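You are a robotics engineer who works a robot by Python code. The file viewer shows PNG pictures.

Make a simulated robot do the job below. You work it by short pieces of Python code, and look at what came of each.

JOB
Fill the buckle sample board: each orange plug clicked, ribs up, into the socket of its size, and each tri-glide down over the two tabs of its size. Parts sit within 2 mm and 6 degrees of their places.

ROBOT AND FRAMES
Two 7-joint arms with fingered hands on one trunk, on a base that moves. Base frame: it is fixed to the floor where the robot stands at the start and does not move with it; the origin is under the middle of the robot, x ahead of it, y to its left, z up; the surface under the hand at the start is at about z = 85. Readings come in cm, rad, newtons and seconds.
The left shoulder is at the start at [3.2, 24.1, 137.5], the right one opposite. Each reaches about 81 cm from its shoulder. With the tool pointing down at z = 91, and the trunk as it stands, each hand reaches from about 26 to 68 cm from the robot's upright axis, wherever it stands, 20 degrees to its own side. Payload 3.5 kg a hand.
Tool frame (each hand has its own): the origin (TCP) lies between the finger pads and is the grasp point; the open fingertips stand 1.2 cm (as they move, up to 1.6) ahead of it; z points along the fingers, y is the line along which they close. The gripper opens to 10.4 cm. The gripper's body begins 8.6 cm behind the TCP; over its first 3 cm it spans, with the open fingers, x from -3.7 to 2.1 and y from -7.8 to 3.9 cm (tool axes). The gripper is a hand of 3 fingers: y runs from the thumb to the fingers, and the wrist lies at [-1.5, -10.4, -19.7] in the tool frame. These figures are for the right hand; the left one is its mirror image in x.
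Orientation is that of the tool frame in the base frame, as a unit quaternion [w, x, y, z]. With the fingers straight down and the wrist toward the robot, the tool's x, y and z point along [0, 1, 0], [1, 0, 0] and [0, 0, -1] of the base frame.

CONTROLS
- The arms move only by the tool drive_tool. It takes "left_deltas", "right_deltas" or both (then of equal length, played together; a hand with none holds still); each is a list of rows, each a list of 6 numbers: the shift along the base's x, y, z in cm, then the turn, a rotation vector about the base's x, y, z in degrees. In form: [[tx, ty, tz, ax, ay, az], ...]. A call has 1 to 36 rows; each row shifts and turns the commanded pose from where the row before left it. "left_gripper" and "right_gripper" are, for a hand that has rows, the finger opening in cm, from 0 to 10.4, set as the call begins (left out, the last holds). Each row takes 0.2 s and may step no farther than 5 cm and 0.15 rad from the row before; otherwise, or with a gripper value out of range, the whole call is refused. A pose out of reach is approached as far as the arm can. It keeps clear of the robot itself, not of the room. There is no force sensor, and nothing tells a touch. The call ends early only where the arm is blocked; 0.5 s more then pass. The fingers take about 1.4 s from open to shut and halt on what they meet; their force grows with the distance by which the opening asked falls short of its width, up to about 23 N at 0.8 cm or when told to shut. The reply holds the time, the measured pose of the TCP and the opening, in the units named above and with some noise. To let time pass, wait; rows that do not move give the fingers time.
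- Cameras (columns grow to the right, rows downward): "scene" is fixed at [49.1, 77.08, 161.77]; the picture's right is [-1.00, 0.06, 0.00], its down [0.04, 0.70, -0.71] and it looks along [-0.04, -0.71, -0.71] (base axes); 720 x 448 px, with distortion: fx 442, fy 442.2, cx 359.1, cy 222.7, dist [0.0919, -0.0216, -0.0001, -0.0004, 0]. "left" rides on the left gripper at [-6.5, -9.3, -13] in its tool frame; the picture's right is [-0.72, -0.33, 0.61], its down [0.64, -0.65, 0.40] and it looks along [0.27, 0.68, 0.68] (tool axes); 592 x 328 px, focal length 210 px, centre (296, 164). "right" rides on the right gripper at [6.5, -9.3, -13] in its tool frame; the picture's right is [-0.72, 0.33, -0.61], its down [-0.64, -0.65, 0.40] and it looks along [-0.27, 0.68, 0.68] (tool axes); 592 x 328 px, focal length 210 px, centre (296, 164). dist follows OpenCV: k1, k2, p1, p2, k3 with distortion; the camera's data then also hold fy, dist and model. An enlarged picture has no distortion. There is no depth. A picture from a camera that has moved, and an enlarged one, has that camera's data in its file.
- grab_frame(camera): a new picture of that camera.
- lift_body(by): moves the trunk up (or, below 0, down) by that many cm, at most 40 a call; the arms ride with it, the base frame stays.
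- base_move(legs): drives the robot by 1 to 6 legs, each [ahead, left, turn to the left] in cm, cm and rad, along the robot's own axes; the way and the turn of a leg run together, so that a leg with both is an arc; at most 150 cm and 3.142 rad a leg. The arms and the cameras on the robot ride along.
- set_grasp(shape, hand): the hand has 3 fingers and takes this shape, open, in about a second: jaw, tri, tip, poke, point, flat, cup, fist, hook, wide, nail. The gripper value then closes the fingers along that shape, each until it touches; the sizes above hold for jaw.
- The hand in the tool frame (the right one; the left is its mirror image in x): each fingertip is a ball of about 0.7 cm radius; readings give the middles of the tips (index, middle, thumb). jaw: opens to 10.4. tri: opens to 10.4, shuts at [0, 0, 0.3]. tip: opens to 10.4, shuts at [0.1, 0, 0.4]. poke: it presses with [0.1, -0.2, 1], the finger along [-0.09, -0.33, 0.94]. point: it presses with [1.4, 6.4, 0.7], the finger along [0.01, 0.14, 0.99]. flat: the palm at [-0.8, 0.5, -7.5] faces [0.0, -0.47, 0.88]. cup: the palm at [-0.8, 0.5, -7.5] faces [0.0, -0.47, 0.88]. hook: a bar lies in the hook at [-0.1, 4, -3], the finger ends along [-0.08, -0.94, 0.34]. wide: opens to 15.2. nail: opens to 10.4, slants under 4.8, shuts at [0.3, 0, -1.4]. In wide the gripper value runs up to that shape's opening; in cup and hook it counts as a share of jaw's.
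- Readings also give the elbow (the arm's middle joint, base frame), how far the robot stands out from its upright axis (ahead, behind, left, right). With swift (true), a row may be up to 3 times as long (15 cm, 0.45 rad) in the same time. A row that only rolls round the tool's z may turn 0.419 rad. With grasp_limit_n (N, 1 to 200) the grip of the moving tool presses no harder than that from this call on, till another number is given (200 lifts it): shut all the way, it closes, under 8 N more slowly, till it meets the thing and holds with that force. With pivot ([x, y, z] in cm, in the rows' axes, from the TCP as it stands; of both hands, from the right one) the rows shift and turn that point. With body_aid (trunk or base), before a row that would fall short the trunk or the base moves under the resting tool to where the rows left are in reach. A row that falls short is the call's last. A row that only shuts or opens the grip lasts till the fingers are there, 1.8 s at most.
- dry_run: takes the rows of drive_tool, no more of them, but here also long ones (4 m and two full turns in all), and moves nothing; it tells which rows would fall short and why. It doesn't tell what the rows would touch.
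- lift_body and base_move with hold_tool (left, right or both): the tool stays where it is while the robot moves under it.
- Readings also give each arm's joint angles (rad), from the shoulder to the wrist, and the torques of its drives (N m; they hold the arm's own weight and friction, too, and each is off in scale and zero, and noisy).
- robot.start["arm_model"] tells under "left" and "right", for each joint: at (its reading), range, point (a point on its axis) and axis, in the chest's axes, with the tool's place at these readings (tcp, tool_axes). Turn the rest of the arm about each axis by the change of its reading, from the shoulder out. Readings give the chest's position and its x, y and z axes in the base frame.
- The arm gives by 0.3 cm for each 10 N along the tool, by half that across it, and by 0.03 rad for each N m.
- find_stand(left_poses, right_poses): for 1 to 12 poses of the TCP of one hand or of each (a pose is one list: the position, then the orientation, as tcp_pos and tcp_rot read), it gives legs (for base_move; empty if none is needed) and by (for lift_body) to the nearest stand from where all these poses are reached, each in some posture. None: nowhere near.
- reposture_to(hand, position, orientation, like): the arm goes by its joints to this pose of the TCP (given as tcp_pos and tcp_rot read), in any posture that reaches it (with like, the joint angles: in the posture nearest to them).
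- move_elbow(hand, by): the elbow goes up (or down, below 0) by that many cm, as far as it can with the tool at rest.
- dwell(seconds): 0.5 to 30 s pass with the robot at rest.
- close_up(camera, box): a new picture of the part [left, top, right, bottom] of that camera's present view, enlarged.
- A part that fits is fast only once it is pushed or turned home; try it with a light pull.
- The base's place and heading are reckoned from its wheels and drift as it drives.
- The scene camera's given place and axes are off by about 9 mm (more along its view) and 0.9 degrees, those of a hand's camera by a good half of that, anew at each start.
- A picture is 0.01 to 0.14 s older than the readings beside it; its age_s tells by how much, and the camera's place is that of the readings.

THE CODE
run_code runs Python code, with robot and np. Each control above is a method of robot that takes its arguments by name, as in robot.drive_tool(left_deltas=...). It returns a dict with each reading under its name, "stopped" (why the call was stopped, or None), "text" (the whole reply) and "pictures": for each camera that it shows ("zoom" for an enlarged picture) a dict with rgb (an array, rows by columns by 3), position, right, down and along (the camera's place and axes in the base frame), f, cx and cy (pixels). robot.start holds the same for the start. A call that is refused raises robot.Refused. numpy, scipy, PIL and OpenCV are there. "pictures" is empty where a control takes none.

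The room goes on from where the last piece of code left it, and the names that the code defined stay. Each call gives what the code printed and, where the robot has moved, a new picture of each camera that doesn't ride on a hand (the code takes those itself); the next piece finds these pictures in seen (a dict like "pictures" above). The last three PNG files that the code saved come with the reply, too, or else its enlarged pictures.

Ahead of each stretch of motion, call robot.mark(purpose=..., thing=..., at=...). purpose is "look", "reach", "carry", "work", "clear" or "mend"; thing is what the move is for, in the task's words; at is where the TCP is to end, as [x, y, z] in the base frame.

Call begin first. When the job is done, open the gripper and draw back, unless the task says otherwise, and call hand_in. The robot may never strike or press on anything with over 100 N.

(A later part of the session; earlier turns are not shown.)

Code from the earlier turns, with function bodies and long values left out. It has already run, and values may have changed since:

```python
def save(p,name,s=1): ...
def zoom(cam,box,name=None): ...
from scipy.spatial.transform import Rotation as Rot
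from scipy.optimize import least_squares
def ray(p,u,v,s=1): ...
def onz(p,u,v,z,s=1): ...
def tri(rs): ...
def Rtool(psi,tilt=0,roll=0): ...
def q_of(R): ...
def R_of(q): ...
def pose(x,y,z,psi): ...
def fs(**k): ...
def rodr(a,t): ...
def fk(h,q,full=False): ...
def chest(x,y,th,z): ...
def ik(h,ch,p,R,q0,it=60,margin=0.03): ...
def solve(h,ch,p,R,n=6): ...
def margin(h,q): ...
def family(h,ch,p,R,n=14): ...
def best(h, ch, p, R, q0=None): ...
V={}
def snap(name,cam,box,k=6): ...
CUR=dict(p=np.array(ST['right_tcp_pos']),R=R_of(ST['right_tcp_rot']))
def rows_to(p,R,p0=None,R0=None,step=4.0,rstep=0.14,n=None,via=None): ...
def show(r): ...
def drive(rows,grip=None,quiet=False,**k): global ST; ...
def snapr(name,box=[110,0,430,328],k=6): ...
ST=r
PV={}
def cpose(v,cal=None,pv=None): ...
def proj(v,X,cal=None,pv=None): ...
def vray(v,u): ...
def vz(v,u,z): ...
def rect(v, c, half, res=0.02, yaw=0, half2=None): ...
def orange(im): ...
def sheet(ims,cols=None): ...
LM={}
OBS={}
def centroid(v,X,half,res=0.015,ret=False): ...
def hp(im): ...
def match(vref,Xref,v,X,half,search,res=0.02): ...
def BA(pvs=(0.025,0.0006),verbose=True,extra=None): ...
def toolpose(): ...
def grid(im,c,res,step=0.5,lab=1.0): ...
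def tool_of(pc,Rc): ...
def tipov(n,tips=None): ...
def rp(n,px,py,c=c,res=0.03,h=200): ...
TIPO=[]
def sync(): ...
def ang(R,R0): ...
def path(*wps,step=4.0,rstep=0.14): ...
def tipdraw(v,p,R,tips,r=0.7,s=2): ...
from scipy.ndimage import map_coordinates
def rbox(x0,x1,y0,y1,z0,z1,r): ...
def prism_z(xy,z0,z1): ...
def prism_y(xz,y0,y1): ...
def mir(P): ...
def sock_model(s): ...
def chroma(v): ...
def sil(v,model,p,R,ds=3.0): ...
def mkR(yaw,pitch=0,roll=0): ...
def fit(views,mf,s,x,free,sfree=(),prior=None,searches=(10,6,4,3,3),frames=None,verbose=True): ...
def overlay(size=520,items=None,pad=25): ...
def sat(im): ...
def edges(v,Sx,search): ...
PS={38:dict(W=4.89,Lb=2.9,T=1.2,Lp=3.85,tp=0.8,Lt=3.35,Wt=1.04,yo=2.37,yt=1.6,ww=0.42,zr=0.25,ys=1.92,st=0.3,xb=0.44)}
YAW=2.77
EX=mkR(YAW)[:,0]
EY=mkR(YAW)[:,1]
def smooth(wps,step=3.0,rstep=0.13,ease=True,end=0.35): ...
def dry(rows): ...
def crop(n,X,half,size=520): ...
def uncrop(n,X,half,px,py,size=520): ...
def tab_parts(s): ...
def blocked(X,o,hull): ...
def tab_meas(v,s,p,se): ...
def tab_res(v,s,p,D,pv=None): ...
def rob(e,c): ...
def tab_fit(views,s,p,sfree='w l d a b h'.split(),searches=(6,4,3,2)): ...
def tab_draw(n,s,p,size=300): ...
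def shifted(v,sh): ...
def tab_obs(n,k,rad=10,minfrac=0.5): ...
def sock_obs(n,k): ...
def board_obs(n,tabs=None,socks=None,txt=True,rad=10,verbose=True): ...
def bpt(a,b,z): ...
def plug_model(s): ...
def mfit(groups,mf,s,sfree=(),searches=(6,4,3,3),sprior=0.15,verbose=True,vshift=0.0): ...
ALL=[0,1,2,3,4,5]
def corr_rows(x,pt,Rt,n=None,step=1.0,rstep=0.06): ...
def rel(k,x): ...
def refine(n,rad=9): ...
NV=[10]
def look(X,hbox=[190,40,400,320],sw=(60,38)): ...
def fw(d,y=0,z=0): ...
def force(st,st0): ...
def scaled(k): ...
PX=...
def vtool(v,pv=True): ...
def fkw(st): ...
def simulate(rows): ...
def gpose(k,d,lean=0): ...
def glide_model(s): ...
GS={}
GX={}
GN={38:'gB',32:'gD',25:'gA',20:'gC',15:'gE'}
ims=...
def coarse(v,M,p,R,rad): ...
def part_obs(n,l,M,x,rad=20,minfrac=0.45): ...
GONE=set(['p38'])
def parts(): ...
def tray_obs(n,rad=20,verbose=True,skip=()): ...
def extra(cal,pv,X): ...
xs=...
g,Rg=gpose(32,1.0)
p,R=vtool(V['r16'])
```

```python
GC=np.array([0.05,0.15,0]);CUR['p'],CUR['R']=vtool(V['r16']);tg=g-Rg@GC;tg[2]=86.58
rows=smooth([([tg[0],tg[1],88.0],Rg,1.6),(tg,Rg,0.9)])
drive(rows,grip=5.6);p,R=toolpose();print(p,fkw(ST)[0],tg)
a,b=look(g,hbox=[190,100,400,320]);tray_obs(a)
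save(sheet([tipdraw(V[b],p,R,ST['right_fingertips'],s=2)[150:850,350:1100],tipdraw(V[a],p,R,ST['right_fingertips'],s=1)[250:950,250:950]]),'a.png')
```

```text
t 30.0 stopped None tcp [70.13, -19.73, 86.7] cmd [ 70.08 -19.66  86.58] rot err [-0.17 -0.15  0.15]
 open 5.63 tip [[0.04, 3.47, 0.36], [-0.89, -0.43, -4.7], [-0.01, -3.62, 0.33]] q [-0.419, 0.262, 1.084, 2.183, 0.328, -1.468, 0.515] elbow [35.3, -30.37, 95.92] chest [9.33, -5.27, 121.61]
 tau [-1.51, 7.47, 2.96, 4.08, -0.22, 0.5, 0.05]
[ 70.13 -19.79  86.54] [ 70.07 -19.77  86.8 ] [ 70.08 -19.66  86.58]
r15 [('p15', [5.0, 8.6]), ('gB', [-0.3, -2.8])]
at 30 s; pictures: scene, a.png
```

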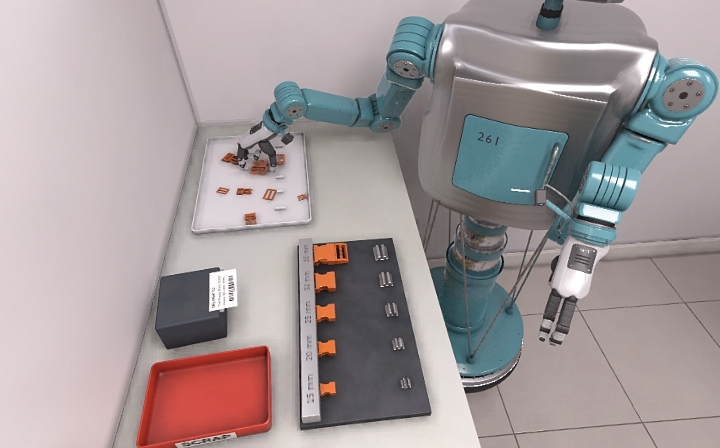

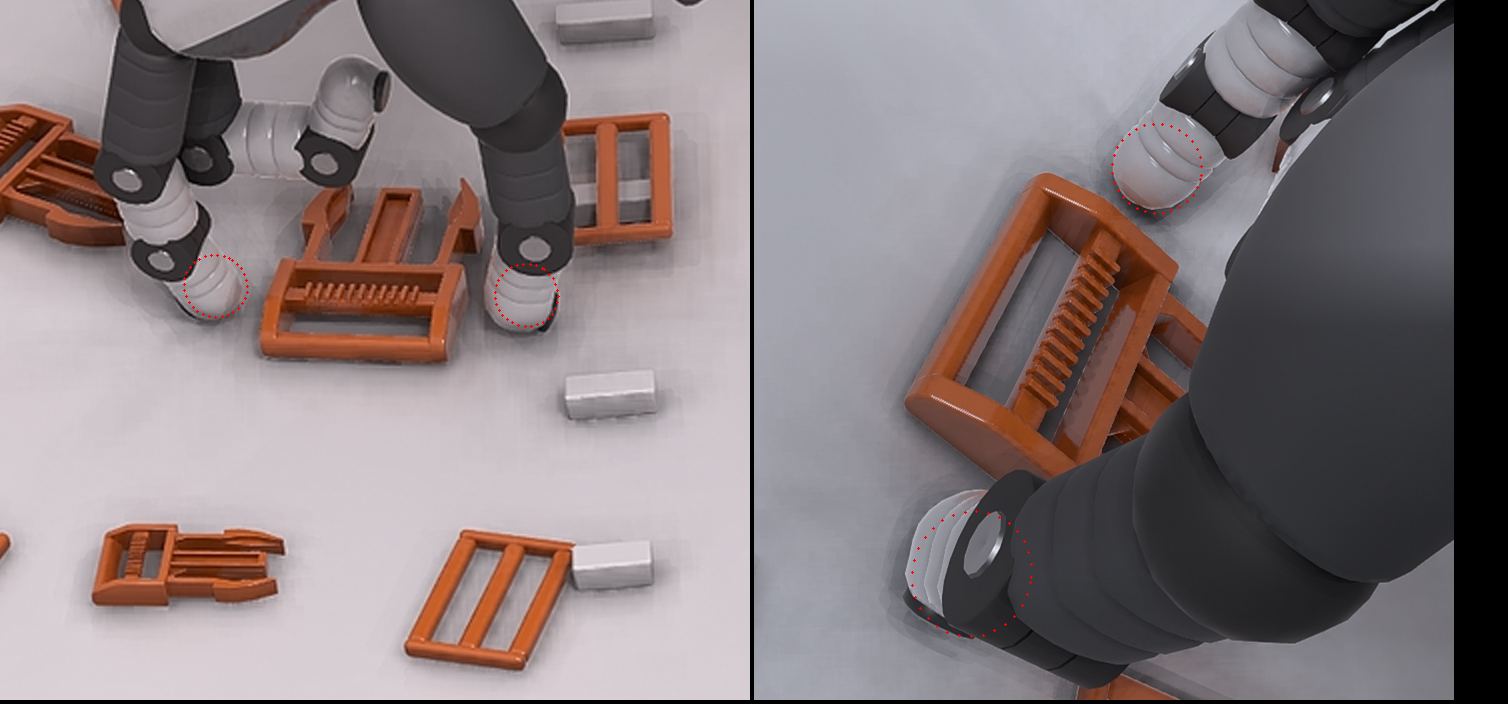

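```python
for k in [k for k in OBS if k[0]=='r15']: OBS.pop(k)
PV.pop('r15',None);NV[0]=20
r=drive([[0,0.05,-0.1,0,0,0]]+[[0]*6]*3,grip=0);p,R=toolpose();print(p,fkw(ST)[0])
a,b=look(g,hbox=[190,100,400,320])
save(sheet([tipdraw(V[b],p,R,ST['right_fingertips'],s=3)[300:1000,700:1450],tipdraw(V[a],p,R,ST['right_fingertips'],s=1)[250:950,250:950]]),'a.png')
```

```text
t 31.3 stopped None tcp [70.11, -19.82, 86.67] cmd [ 70.08 -19.61  86.48] rot err [-0.18 -0.32  0.15]
 open 3.69 tip [[0.01, 2.4, 0.4], [-0.9, -0.43, -4.88], [-0.04, -2.7, 0.32]] q [-0.421, 0.26, 1.086, 2.182, 0.33, -1.463, 0.513] elbow [35.67, -30.21, 96.18] chest [9.33, -5.27, 121.61]
 tau [-1.35, 7.07, 2.27, 3.78, -0.2, 0.31, 0.07]
[ 70.13 -19.89  86.52] [ 70.07 -19.85  86.77]
at 31 s; pictures: scene, a.png
```

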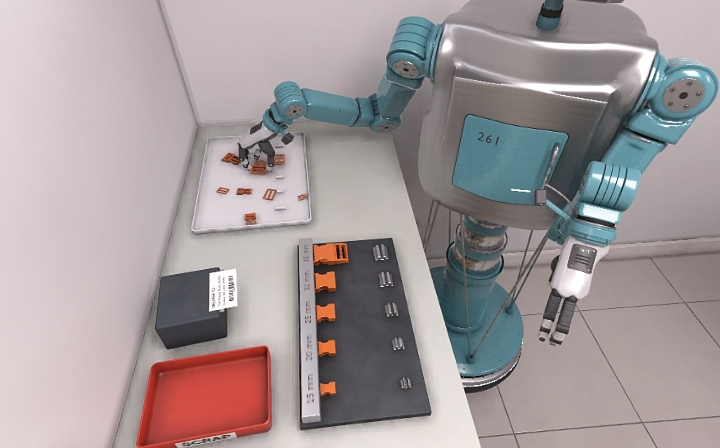

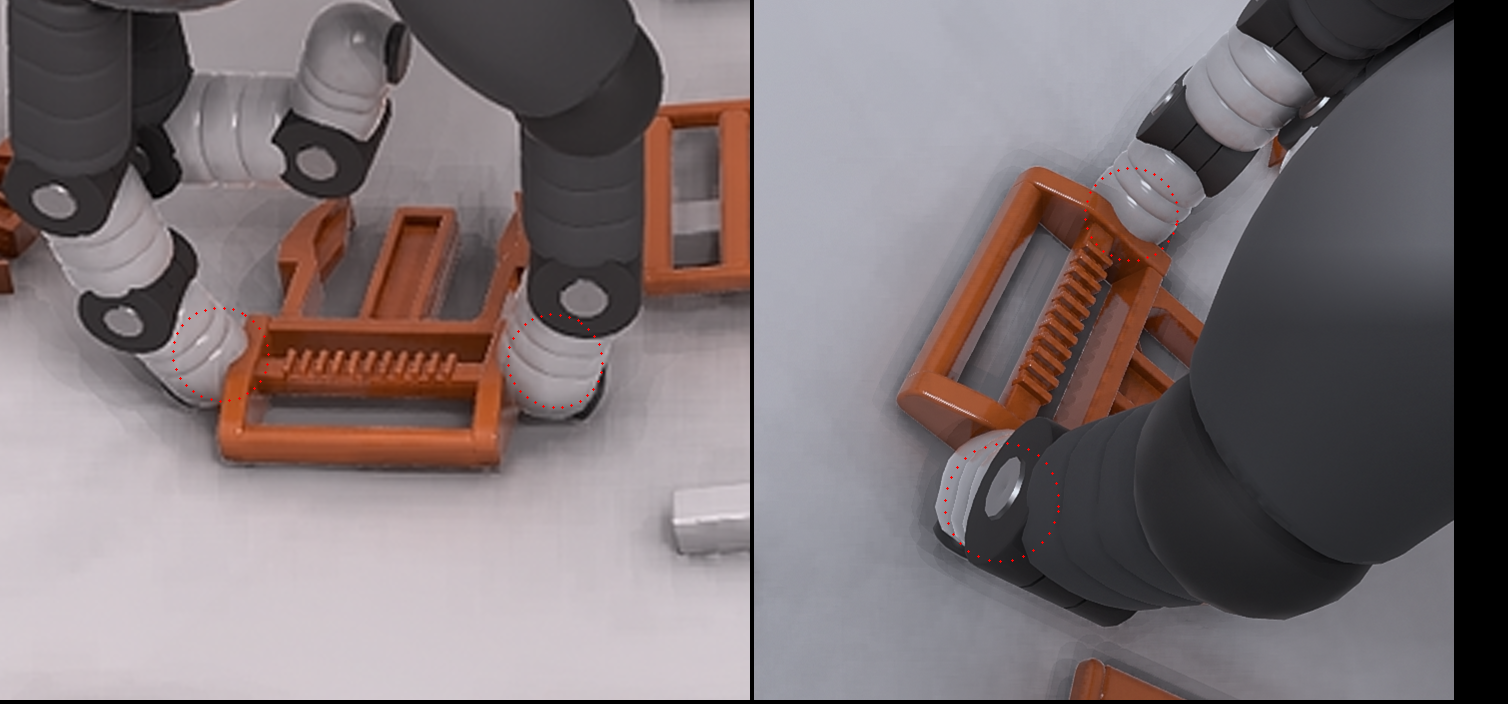

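```python
def refine_t(n,skip=()):
    PV.pop(n,None);tray_obs(n,rad=16,verbose=False,skip=skip)
    ls=[k[1] for k in OBS if k[0]==n and k[1] in LM]
    if not ls: print('no marks');return
    X=np.array([LM[l] for l in ls]);U=np.array([OBS[n,l] for l in ls])
    def f(e): return np.r_[rob(((proj(V[n],X,pv={n:e})-U[:,:2])/U[:,2:]).ravel(),1.5),e[:3]/0.06,e[3:]/0.001]
    PV[n]=least_squares(f,np.zeros(6),x_scale=[.06]*3+[.001]*3).x
    print(n,'PV',PV[n][:3],np.degrees(PV[n][3:]),{l:np.round(r,1).tolist() for l,r in zip(ls,proj(V[n],X)-U[:,:2])})
def measure(M,s,a,b,x0,rad=14,pri=None,searches=(7,5,3,3)):
    x0=np.array(x0,float);rs=[]
    for n in(a,b):
        sh=coarse(V[n],M(s),x0[:3],mkR(*x0[3:]),rad*(2 if V[n]['cam']!='scene' else 0.8));rs.append(vray(V[n],proj(V[n],x0[:3])+sh))
    X,e=tri(rs)
    if max(e)<0.12: x0[:3]=X
    else: print('coarse views disagree',X-x0[:3],e)
    xs,_=mfit([[[b,a],x0,ALL,pri or {3:4,4:4,5:4}]],M,s,searches=searches,vshift=0.2);return xs[0]
def held_to(x,pt,Rt,tool=None):
    p,R=tool or toolpose();dR=Rt@mkR(*x[3:]).T;return np.array(pt)+dR@(p-x[:3]),dR@R
GONE.add('p32');refine_t(a);x=measure(plug_model,PS[32],a,b,PX[32]);save(sheet(overlay(520)),'a.png')
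CUR['p'],CUR['R']=vtool(V[a]);k=32
pt=LM['s32']-EX*(PS[k]['Lp']+0.8);tp_,tR=held_to(x,pt,mkR(YAW),vtool(V[a]));print(tp_,ang(tR,Rtool(92.8)))
def mid(psi,Ra,Rb,f): return Rot.from_rotvec(f*Rot.from_matrix(Rb@Ra.T).as_rotvec()).as_matrix()@Ra
c=CUR['p'].copy();R0=CUR['R'].copy()
rows=smooth([(c+[0,0,1.6],R0,0.8),(c+[0,2,5.5],mid(0,R0,tR,0.1),2.5),([66,0,93.5],mid(0,R0,tR,0.55),3.8),([53,15,93.5],mid(0,R0,tR,0.9),3.8),(tp_+[0.5,-0.5,3.5],tR,3),(tp_+[0,0,1.6],tR,1.8),(tp_,tR,1.0)]);simulate(rows)
if dry(rows):
    robot.mark(purpose='carry',thing='32 mm plug',at=[float(q) for q in tp_]);drive(rows);ST0=ST
    a,b=look(pt);refine(a);x=measure(plug_model,PS[k],a,b,np.r_[pt,YAW,0,0]);rel(k,x);save(sheet(overlay(750,pad=50)),'b.png')
```

```text
r21 PV [0.01 0.11 0.06] [ 0.02 -0.01  0.02] {'p15': [-0.3, -0.5], 'gB': [0.1, 0.1]}
['s21', 'r21'] [ 70.067 -20.547  85.873 -95.638   2.426  -0.962] sd [0.014 0.014 0.023 0.171 0.278 0.353]
[('s21', 101, 0.19, [-0.1, -0.1, -0.1]), ('r21', 180, 0.1, [-0.1, -0.0, 0.0])]
[45.16 20.78 88.89] [ 1.36 -2.5  -0.59]
sim elbow end [ 50.05 -15.38  97.15] min y -31.7 min z 96.4 q [ 0.26  0.63 -0.29  2.24  0.59 -1.41  0.15] True
21 rows: every row is in reach
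t 36.0 stopped None tcp [45.3, 20.84, 88.92] cmd [45.16 20.78 88.89] rot err [-0.27  0.13 -0.15]
 open 3.29 tip [[-0.05, 2.38, 0.38], [-0.86, -0.31, -5.79], [-0.2, -2.71, 0.27]] q [0.265, 0.614, -0.279, 2.241, 0.592, -1.433, 0.14] elbow [49.84, -15.22, 96.78] chest [9.33, -5.27, 121.61]
 tau [7.27, 5.87, 3.13, 4.24, -0.04, 0.48, 0.09]
r22 PV [ 0.07 -0.03  0.03] [ 0.02 -0.03 -0.02] {'x32a': [0.1, -0.1], 'x32b': [0.1, -0.0], 't32': [-0.0, 0.1], 't25': [-0.1, 0.0], 't20': [-0.1, 0.1], 't15': [0.9, -0.2]}
['s22', 'r22'] [46.333 20.817 88.269  3.061 -0.322  0.177] sd [0.008 0.008 0.009 0.148 0.275 0.322]
[('s22', 136, 0.17, [0.1, -0.1, -0.0]), ('r22', 177, 0.12, [0.0, -0.0, -0.0])]
plug face [-4.08 -0.04  0.05] tips [-0.43 -0.02  0.07] yaw/pitch/roll [ 0.29 -0.32  0.18]
at 36 s; pictures: scene, a.png, b.png
```

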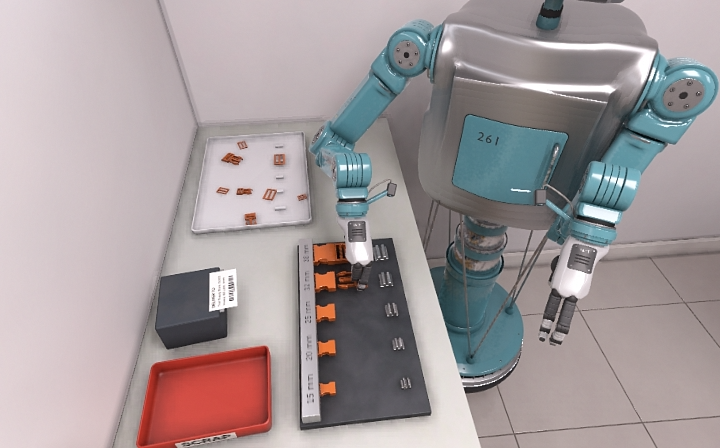

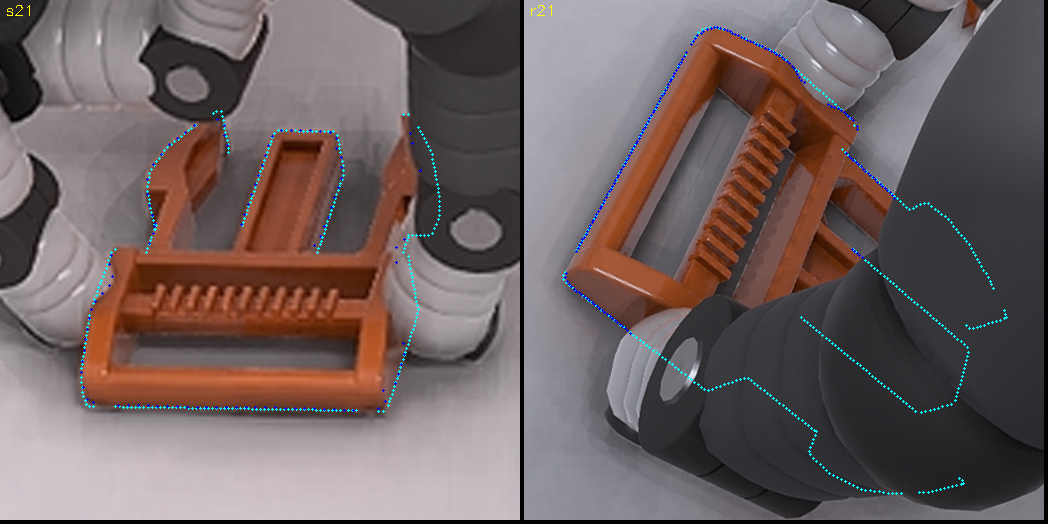

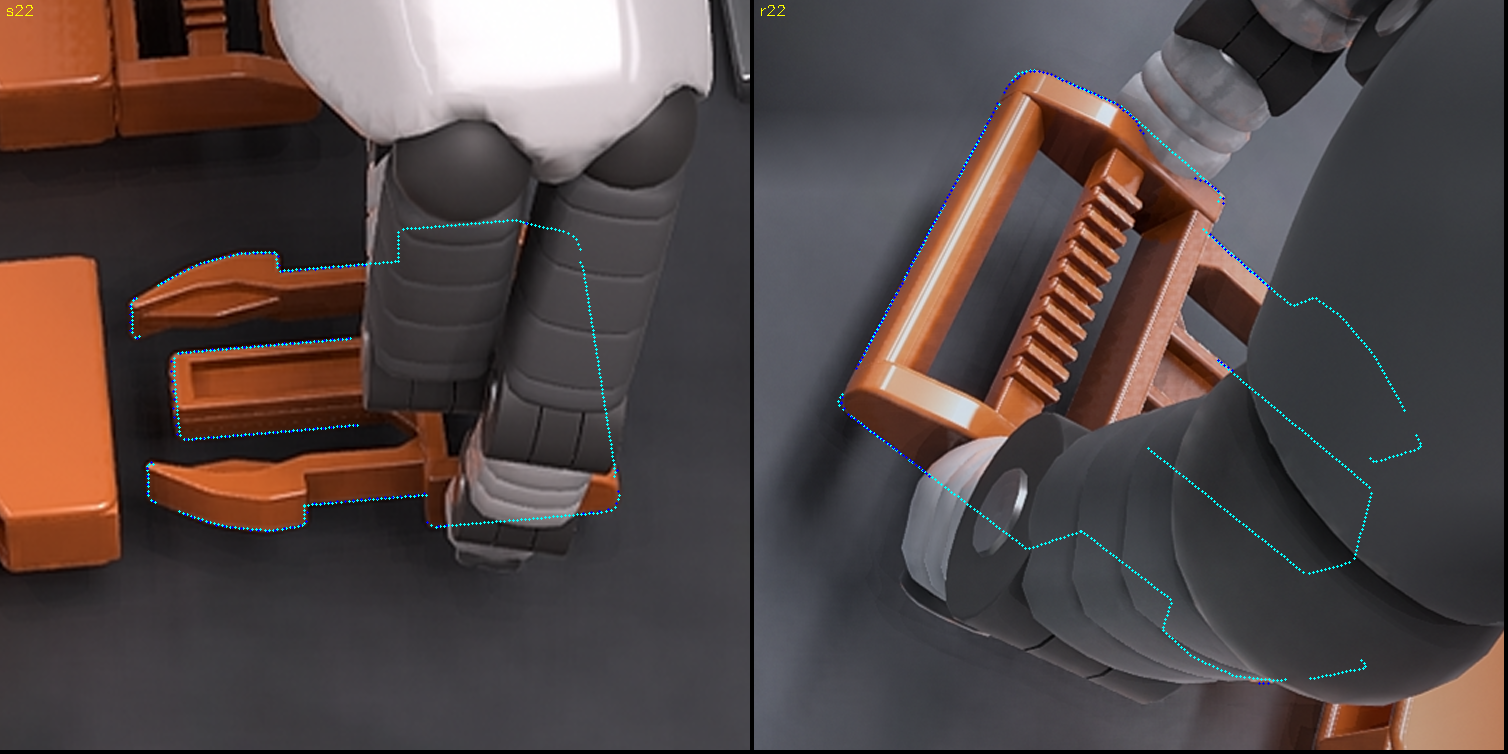

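```python
def insert(k,x,over=0.3,first=0.6):
    o,t=rel(k,x);robot.mark(purpose='work',thing='%d mm plug'%k,at=[float(q) for q in CUR['p']-EX*o[0]])
    gap=-t[0];d0=max(gap-0.15,0.02);rest=gap-d0+first
    drive([fw(d0,-t[1],-t[2]*0.9),fw(rest*0.4),fw(rest*0.6)])
    x1=x.copy();x1[:3]+=EX*(gap+first)-EY*t[1]-[0,0,t[2]]
    a,b=look(x1[:3]);refine(a);x1=measure(plug_model,PS[k],a,b,x1,rad=9);o,t=rel(k,x1);print('force',force(ST,ST0));save(sheet(overlay(750,pad=50)),'a.png')
    return x1,t[0]>first-0.3 and abs(x1[4])<3
def home(k,x1,over=0.3):
    o,t=rel(k,x1);d=-o[0]-0.06+over;n=max(2,int(np.ceil((d-0.3)/0.55)))
    rows=[fw((d-0.3)/n,-o[1]/n,-o[2]/n*0.5) for _ in range(n)]+[fw(0.3)]
    for w in rows[:n]: w[3:]=list(ang(mkR(YAW),mkR(*x1[3:]))/n*0.6)
    drive(rows);print('force',force(ST,ST0));return check(k)
def check(k):
    x2=np.r_[LM['s%d'%k]-EX*0.08,YAW,0,0];a,b=look(x2[:3]);refine(a)
    xs,_=mfit([[[b,a],x2,ALL,{1:0.05,2:0.05,3:1,4:1,5:1}]],plug_model,PS[k],searches=(14,10,6,4,3),vshift=0.2);rel(k,xs[0]);save(sheet(overlay(750,pad=50)),'b.png');check.v=a;return xs[0]
x1,ok=insert(32,x)
if ok: x2=home(32,x1)
```

```text
plug face [-4.08 -0.04  0.05] tips [-0.43 -0.02  0.07] yaw/pitch/roll [ 0.29 -0.32  0.18]
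t 37.0 stopped None tcp [46.25, 20.77, 88.79] cmd [46.19 20.85 88.83] rot err [-0.27  0.13 -0.15]
 open 3.29 tip [[-0.05, 2.38, 0.38], [-0.86, -0.31, -5.79], [-0.2, -2.71, 0.27]] q [0.265, 0.63, -0.26, 2.218, 0.62, -1.414, 0.119] elbow [50.57, -15.12, 97.01] chest [9.33, -5.27, 121.61]
 tau [7.57, 6.19, 3.24, 3.69, -0.03, 0.47, 0.04]
r23 PV [ 0.08  0.05 -0.02] [ 0.03 -0.01 -0.02] {'x32a': [-0.1, -0.1], 'x32b': [-0.1, -0.2], 't25': [0.1, 0.3], 't20': [-0.1, 0.2], 't15': [0.7, -0.3]}
['s23', 'r23'] [47.352 20.865 88.177  3.177 -0.348  0.21 ] sd [0.008 0.008 0.009 0.149 0.278 0.331]
[('s23', 107, 0.13, [0.0, 0.0, -0.0]), ('r23', 174, 0.08, [-0.1, 0.0, 0.0])]
plug face [-3.06 -0.04 -0.04] tips [ 0.59 -0.01 -0.02] yaw/pitch/roll [ 0.41 -0.35  0.21]
force [ 0.36  0.38 -0.66]
plug face [-3.06 -0.04 -0.04] tips [ 0.59 -0.01 -0.02] yaw/pitch/roll [ 0.41 -0.35  0.21]
t 38.8 stopped None tcp [49.34, 21.09, 88.86] cmd [49.48 21.05 88.85] rot err [-0.13 -0.19  0.33]
 open 3.24 tip [[-0.13, 2.31, 0.36], [-0.86, -0.31, -5.79], [0.07, -2.66, 0.34]] q [0.278, 0.674, -0.208, 2.142, 0.705, -1.367, 0.052] elbow [51.58, -15.67, 98.02] chest [9.34, -5.38, 121.5]
 tau [7.66, 7.89, 4.08, 2.2, -1.02, 0.37, -0.07]
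force [ 4.78  1.41 -2.74]
r24 PV [ 0.04 -0.01  0.02] [ 0.01 -0.01  0.  ] {'x32b': [0.1, 0.1], 't25': [0.1, 0.2], 't20': [0.1, -0.3], 's20': [-0.3, 0.3], 's15': [0.0, -0.5]}
['s24', 'r24'] [50.285 21.031 88.206  2.073  0.306 -0.267] sd [0.007 0.009 0.011 0.133 0.32  0.32 ]
[('s24', 49, 0.23, [-0.1, -0.1, -0.0]), ('r24', 157, 0.13, [0.4, -0.0, -0.0])]
plug face [-0.12 -0.02 -0.01] tips [ 3.53 -0.06 -0.03] yaw/pitch/roll [-0.7   0.31 -0.27]
at 39 s; pictures: scene, a.png, b.png
```

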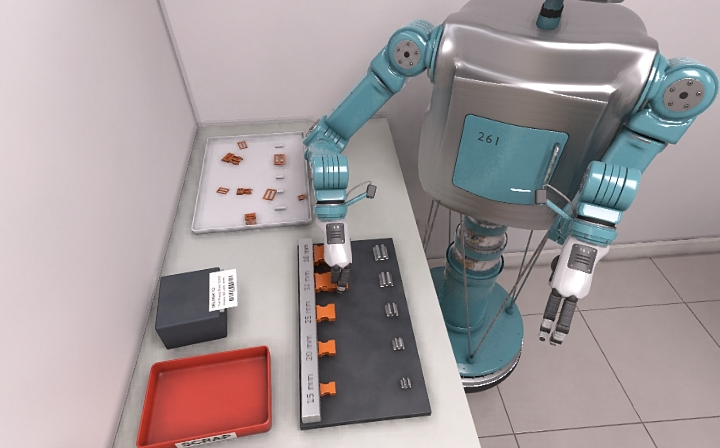

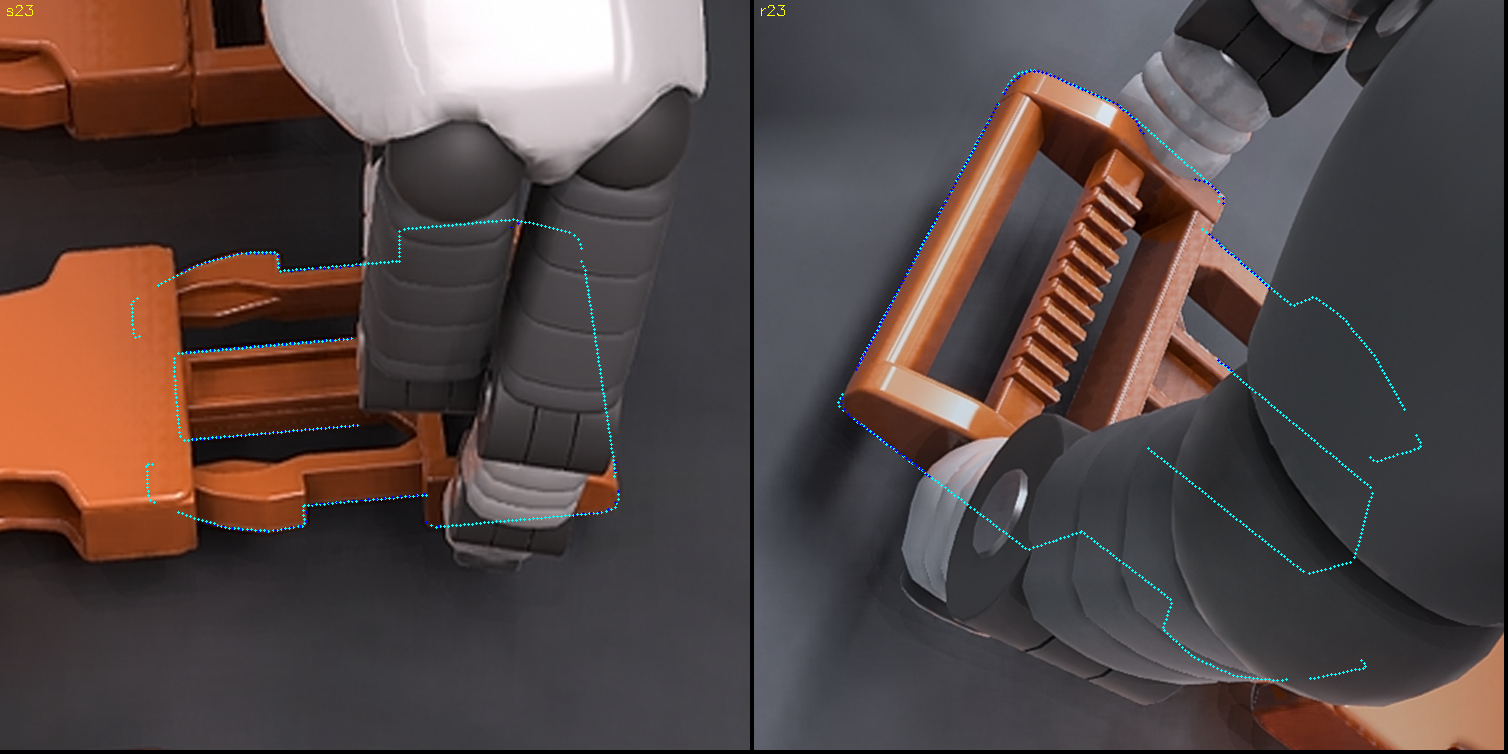

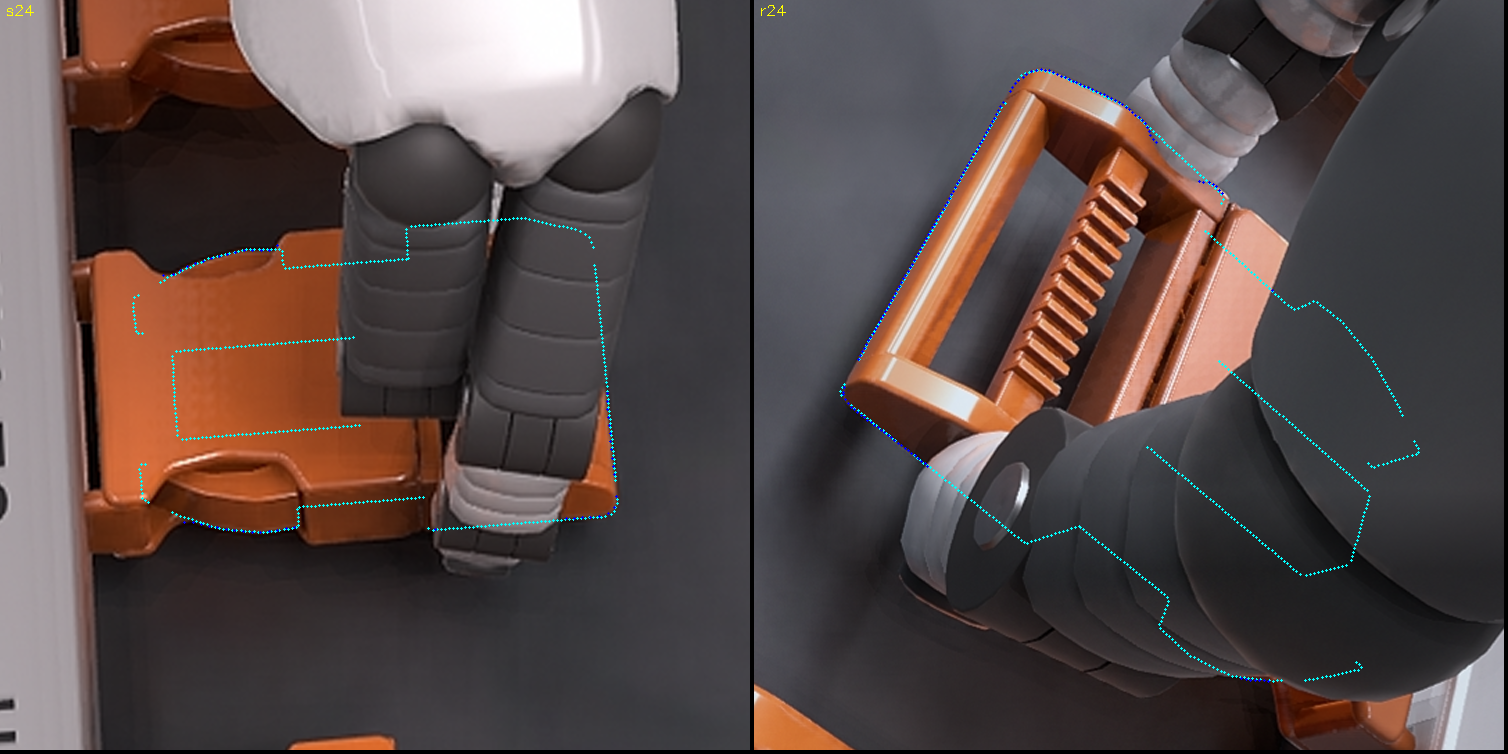

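```python
drive([fw(-0.4),fw(-0.35)]);print('force',force(ST,ST0));x2=check(32)
```

```text
t 39.4 stopped None tcp [49.11, 21.03, 88.96] cmd [48.73 21.02 88.85] rot err [-0.13  0.04 -0.13]
 open 3.23 tip [[-0.1, 2.48, 0.41], [-0.86, -0.31, -5.79], [-0.2, -2.7, 0.25]] q [0.278, 0.67, -0.211, 2.152, 0.695, -1.374, 0.065] elbow [51.25, -15.8, 97.9] chest [9.38, -5.35, 121.45]
 tau [7.26, 3.84, 1.78, 5.06, 0.91, 0.73, 0.25]
force [-4.39  1.07 -0.18]
r25 PV [ 0.11 -0.04 -0.04] [-0.04 -0.04 -0.  ] {'x32b': [0.7, -0.0], 't25': [-0.0, 0.5], 't20': [0.0, -0.1], 's20': [-0.2, 0.3], 's15': [-0.2, -0.2]}
['s25', 'r25'] [50.28  21.029 88.204  2.579  0.446 -0.217] sd [0.008 0.01  0.011 0.142 0.35  0.324]
[('s25', 46, 0.29, [-0.1, -0.1, -0.0]), ('r25', 157, 0.13, [0.3, -0.0, -0.0])]
plug face [-0.13 -0.02 -0.02] tips [ 3.52 -0.03 -0.04] yaw/pitch/roll [-0.19  0.45 -0.22]
at 39 s; pictures: scene, b.png
```

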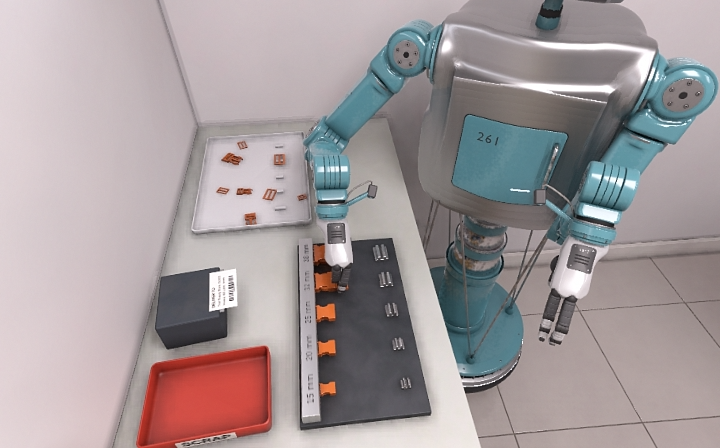

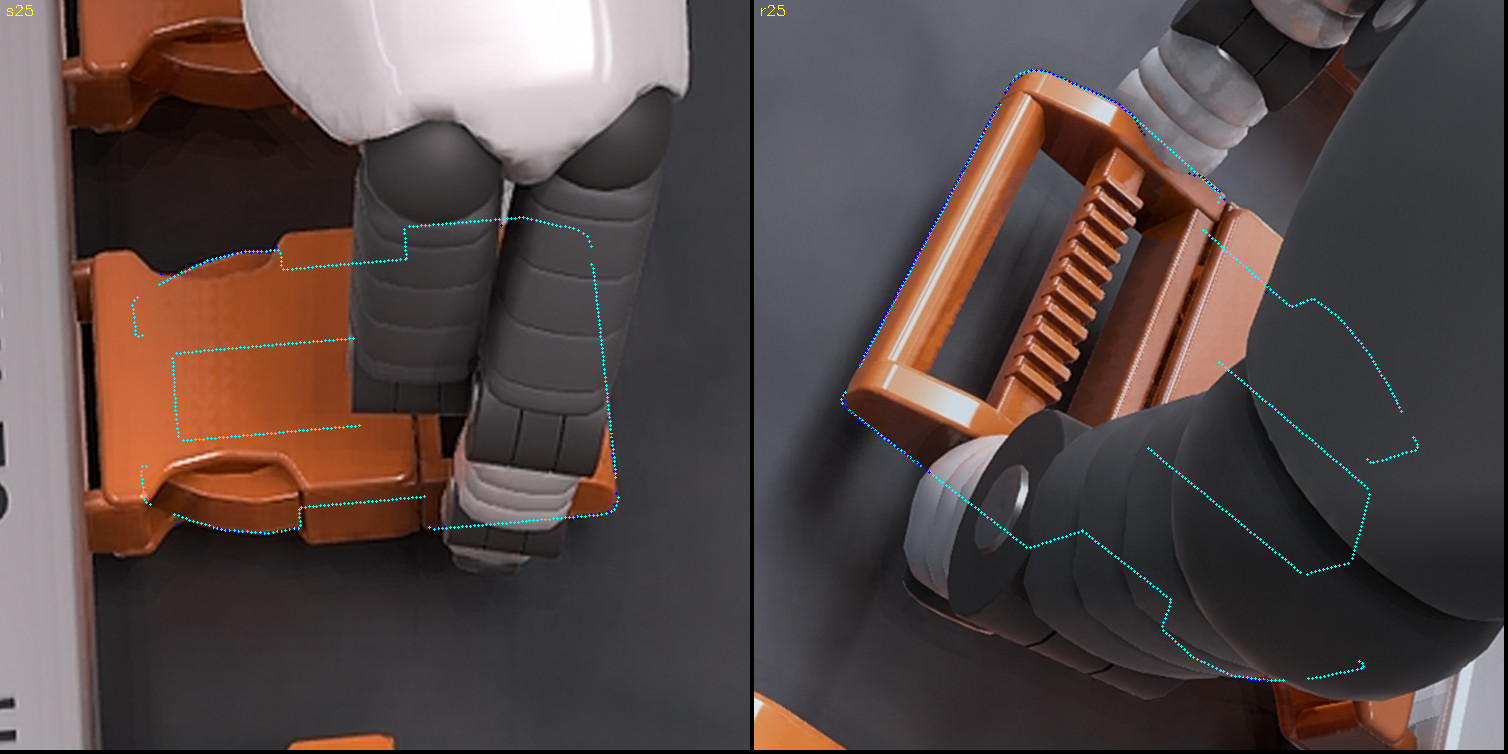

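```python
c=[90,-15,85.05];save(sheet([grid(rect(V[n],c,5,0.04,0,14),c,0.04,step=1,lab=2) for n in ['r1','r2','r16']]+[crop('sH0',V['r0']['p'],110,500)]),'a.png')
z=snap('sK','scene',[335,165,395,205]);save(z,'b.png')
```

```text
at 39 s; pictures: b.png
```

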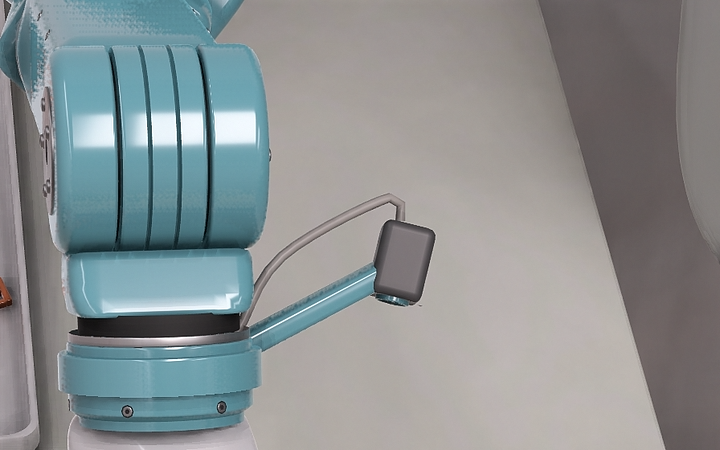

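View /workdir/runs/start0/a.png

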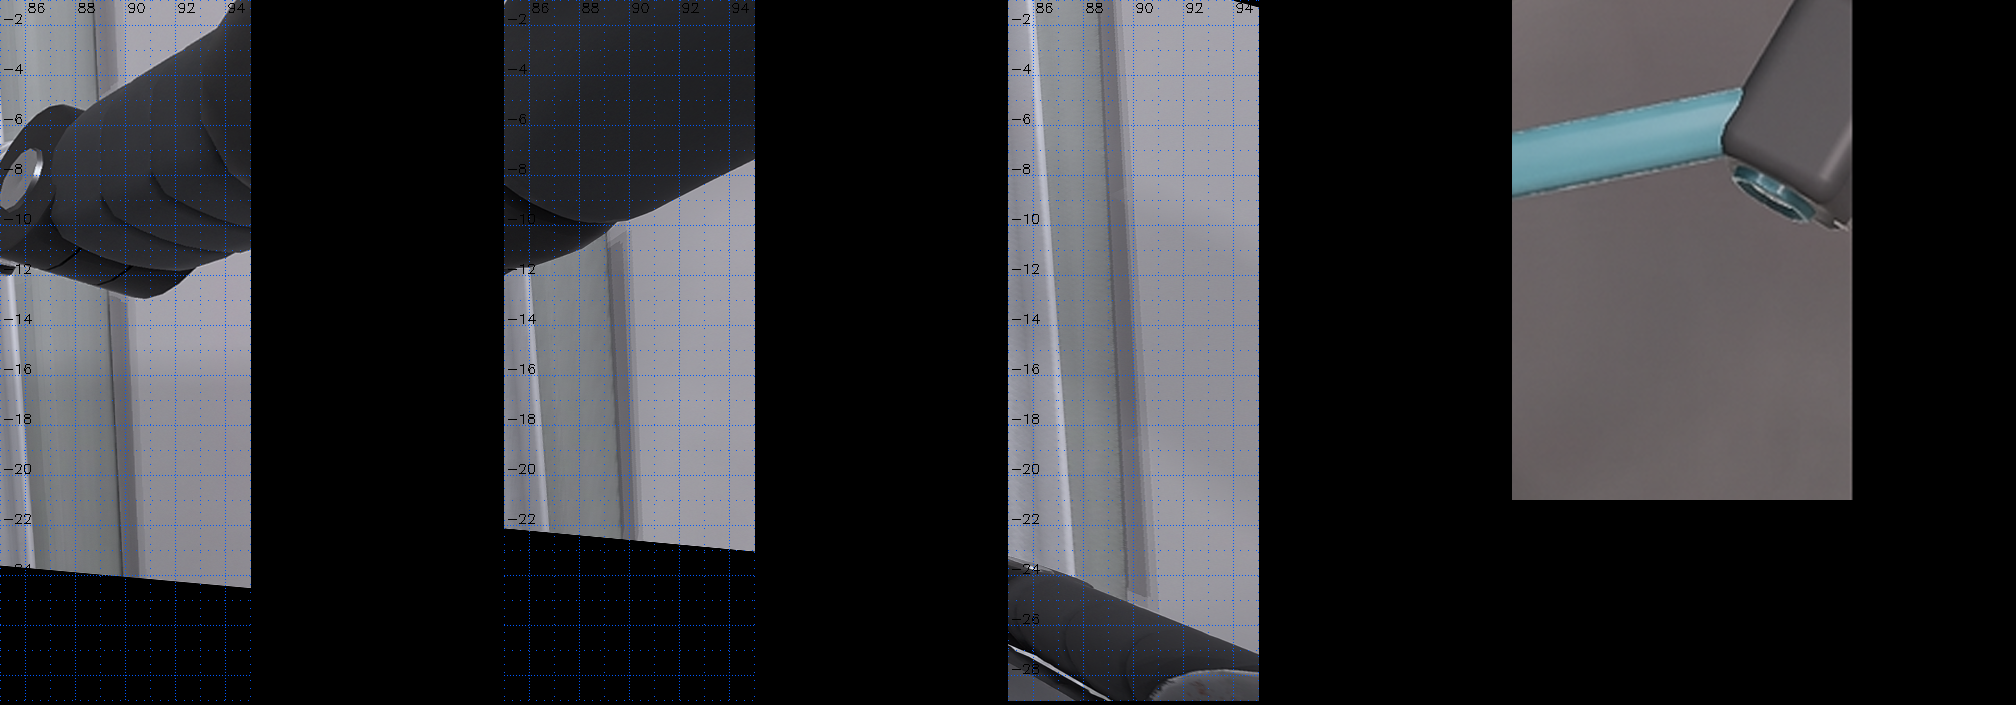

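```python
xs,_=mfit([[['sT0'],np.r_[PX[25][:2],85.76,PX[25][3:]],[0,1,3]]],plug_model,PS[25],searches=(6,4,3));PX[25]=xs[0];LM['p25']=PX[25][:3].copy()
g,Rg=gpose(25,0.95,18);GC=np.array([0.0,0.0,0.35]);tg=g-Rg@GC;print(g,tg,Rg@[6.5,-9.3,-13]+tg)
CUR['p'],CUR['R']=vtool(V['r25']);c=CUR['p'].copy()
def out_path(c,R0): return [(c+[-0.1,0,1.5],R0,1.5),(c+[1,-0.3,4.2],Rtool(90),2.5)]
rows=smooth(out_path(c,CUR['R'])+[([61,12,94],Rtool(55),4),([71,-4,94],Rtool(0),4),([77,-18,93.5],Rtool(-65,0,9),4),([tg[0],tg[1],90.0],Rg,3)],rstep=0.145)
simulate(rows+[[0,0,-3.4,0,0,0]]);dry(rows)
```

```text
['sT0'] [ 78.423 -25.184  85.76  153.634   2.6     0.   ] sd [0.014 0.014 0.408]
[('sT0', 89, 0.06, [0.0, 0.0, -0.0])]
[ 79.27 -25.61  85.76] [ 79.18 -25.56  86.09] [ 85.25 -18.19 100.47]
sim elbow end [ 56.04 -29.84 112.16] min y -32.7 min z 97.9 q [-0.57  1.2   0.53  1.41  0.85 -1.87  2.9 ] True
28 rows: every row is in reach
at 39 s; pictures: scene
```

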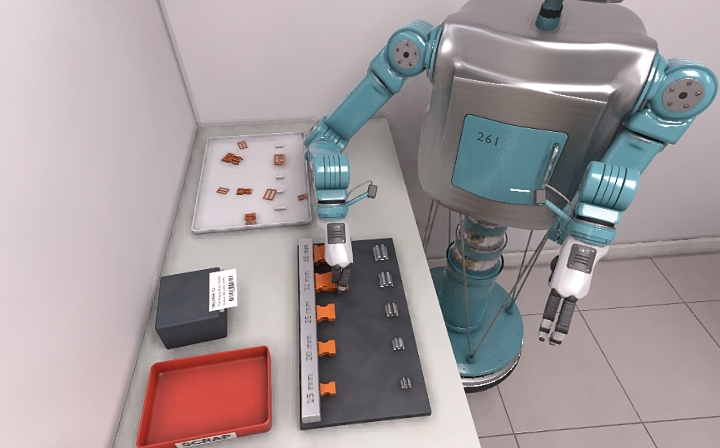

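```python
print(toolpose()[0],CUR['p'])
if dry(rows+[[0,0,-1.7,0,0,0]]*2):
    robot.mark(purpose='clear',thing='32 mm plug',at=[float(q) for q in c+[1,-0.3,4.2]])
    drive([[0]*6],grip=5.0,quiet=True)
    robot.mark(purpose='reach',thing='25 mm plug',at=[float(q) for q in tg])
    drive(rows,grip=4.7)
    a,b=look(g,hbox=[0,0,430,328]);save(V[a],'a.png',0.5);save(V[b],'b.png',1.5);print(toolpose()[0])
```

```text
[49.16 21.06 88.9 ] [49.28 21.01 88.85]
30 rows: every row is in reach
t 46.9 stopped None tcp [78.73, -25.62, 89.95] cmd [ 79.18 -25.56  90.  ] rot err [-0.06 -0.06  0.03]
 open 4.7 tip [[-0.01, 2.94, 0.37], [-0.9, -0.35, -4.68], [-0.02, -3.11, 0.3]] q [0.668, 0.396, 1.23, 1.494, -1.138, -1.761, 1.618] elbow [50.86, -6.25, 99.12] chest [9.3, -5.26, 121.5]
 tau [6.71, 10.21, -3.64, 4.78, -0.63, 0.3, 0.1]
[ 78.87 -25.57  89.95]
at 47 s; pictures: scene, a.png, b.png
```

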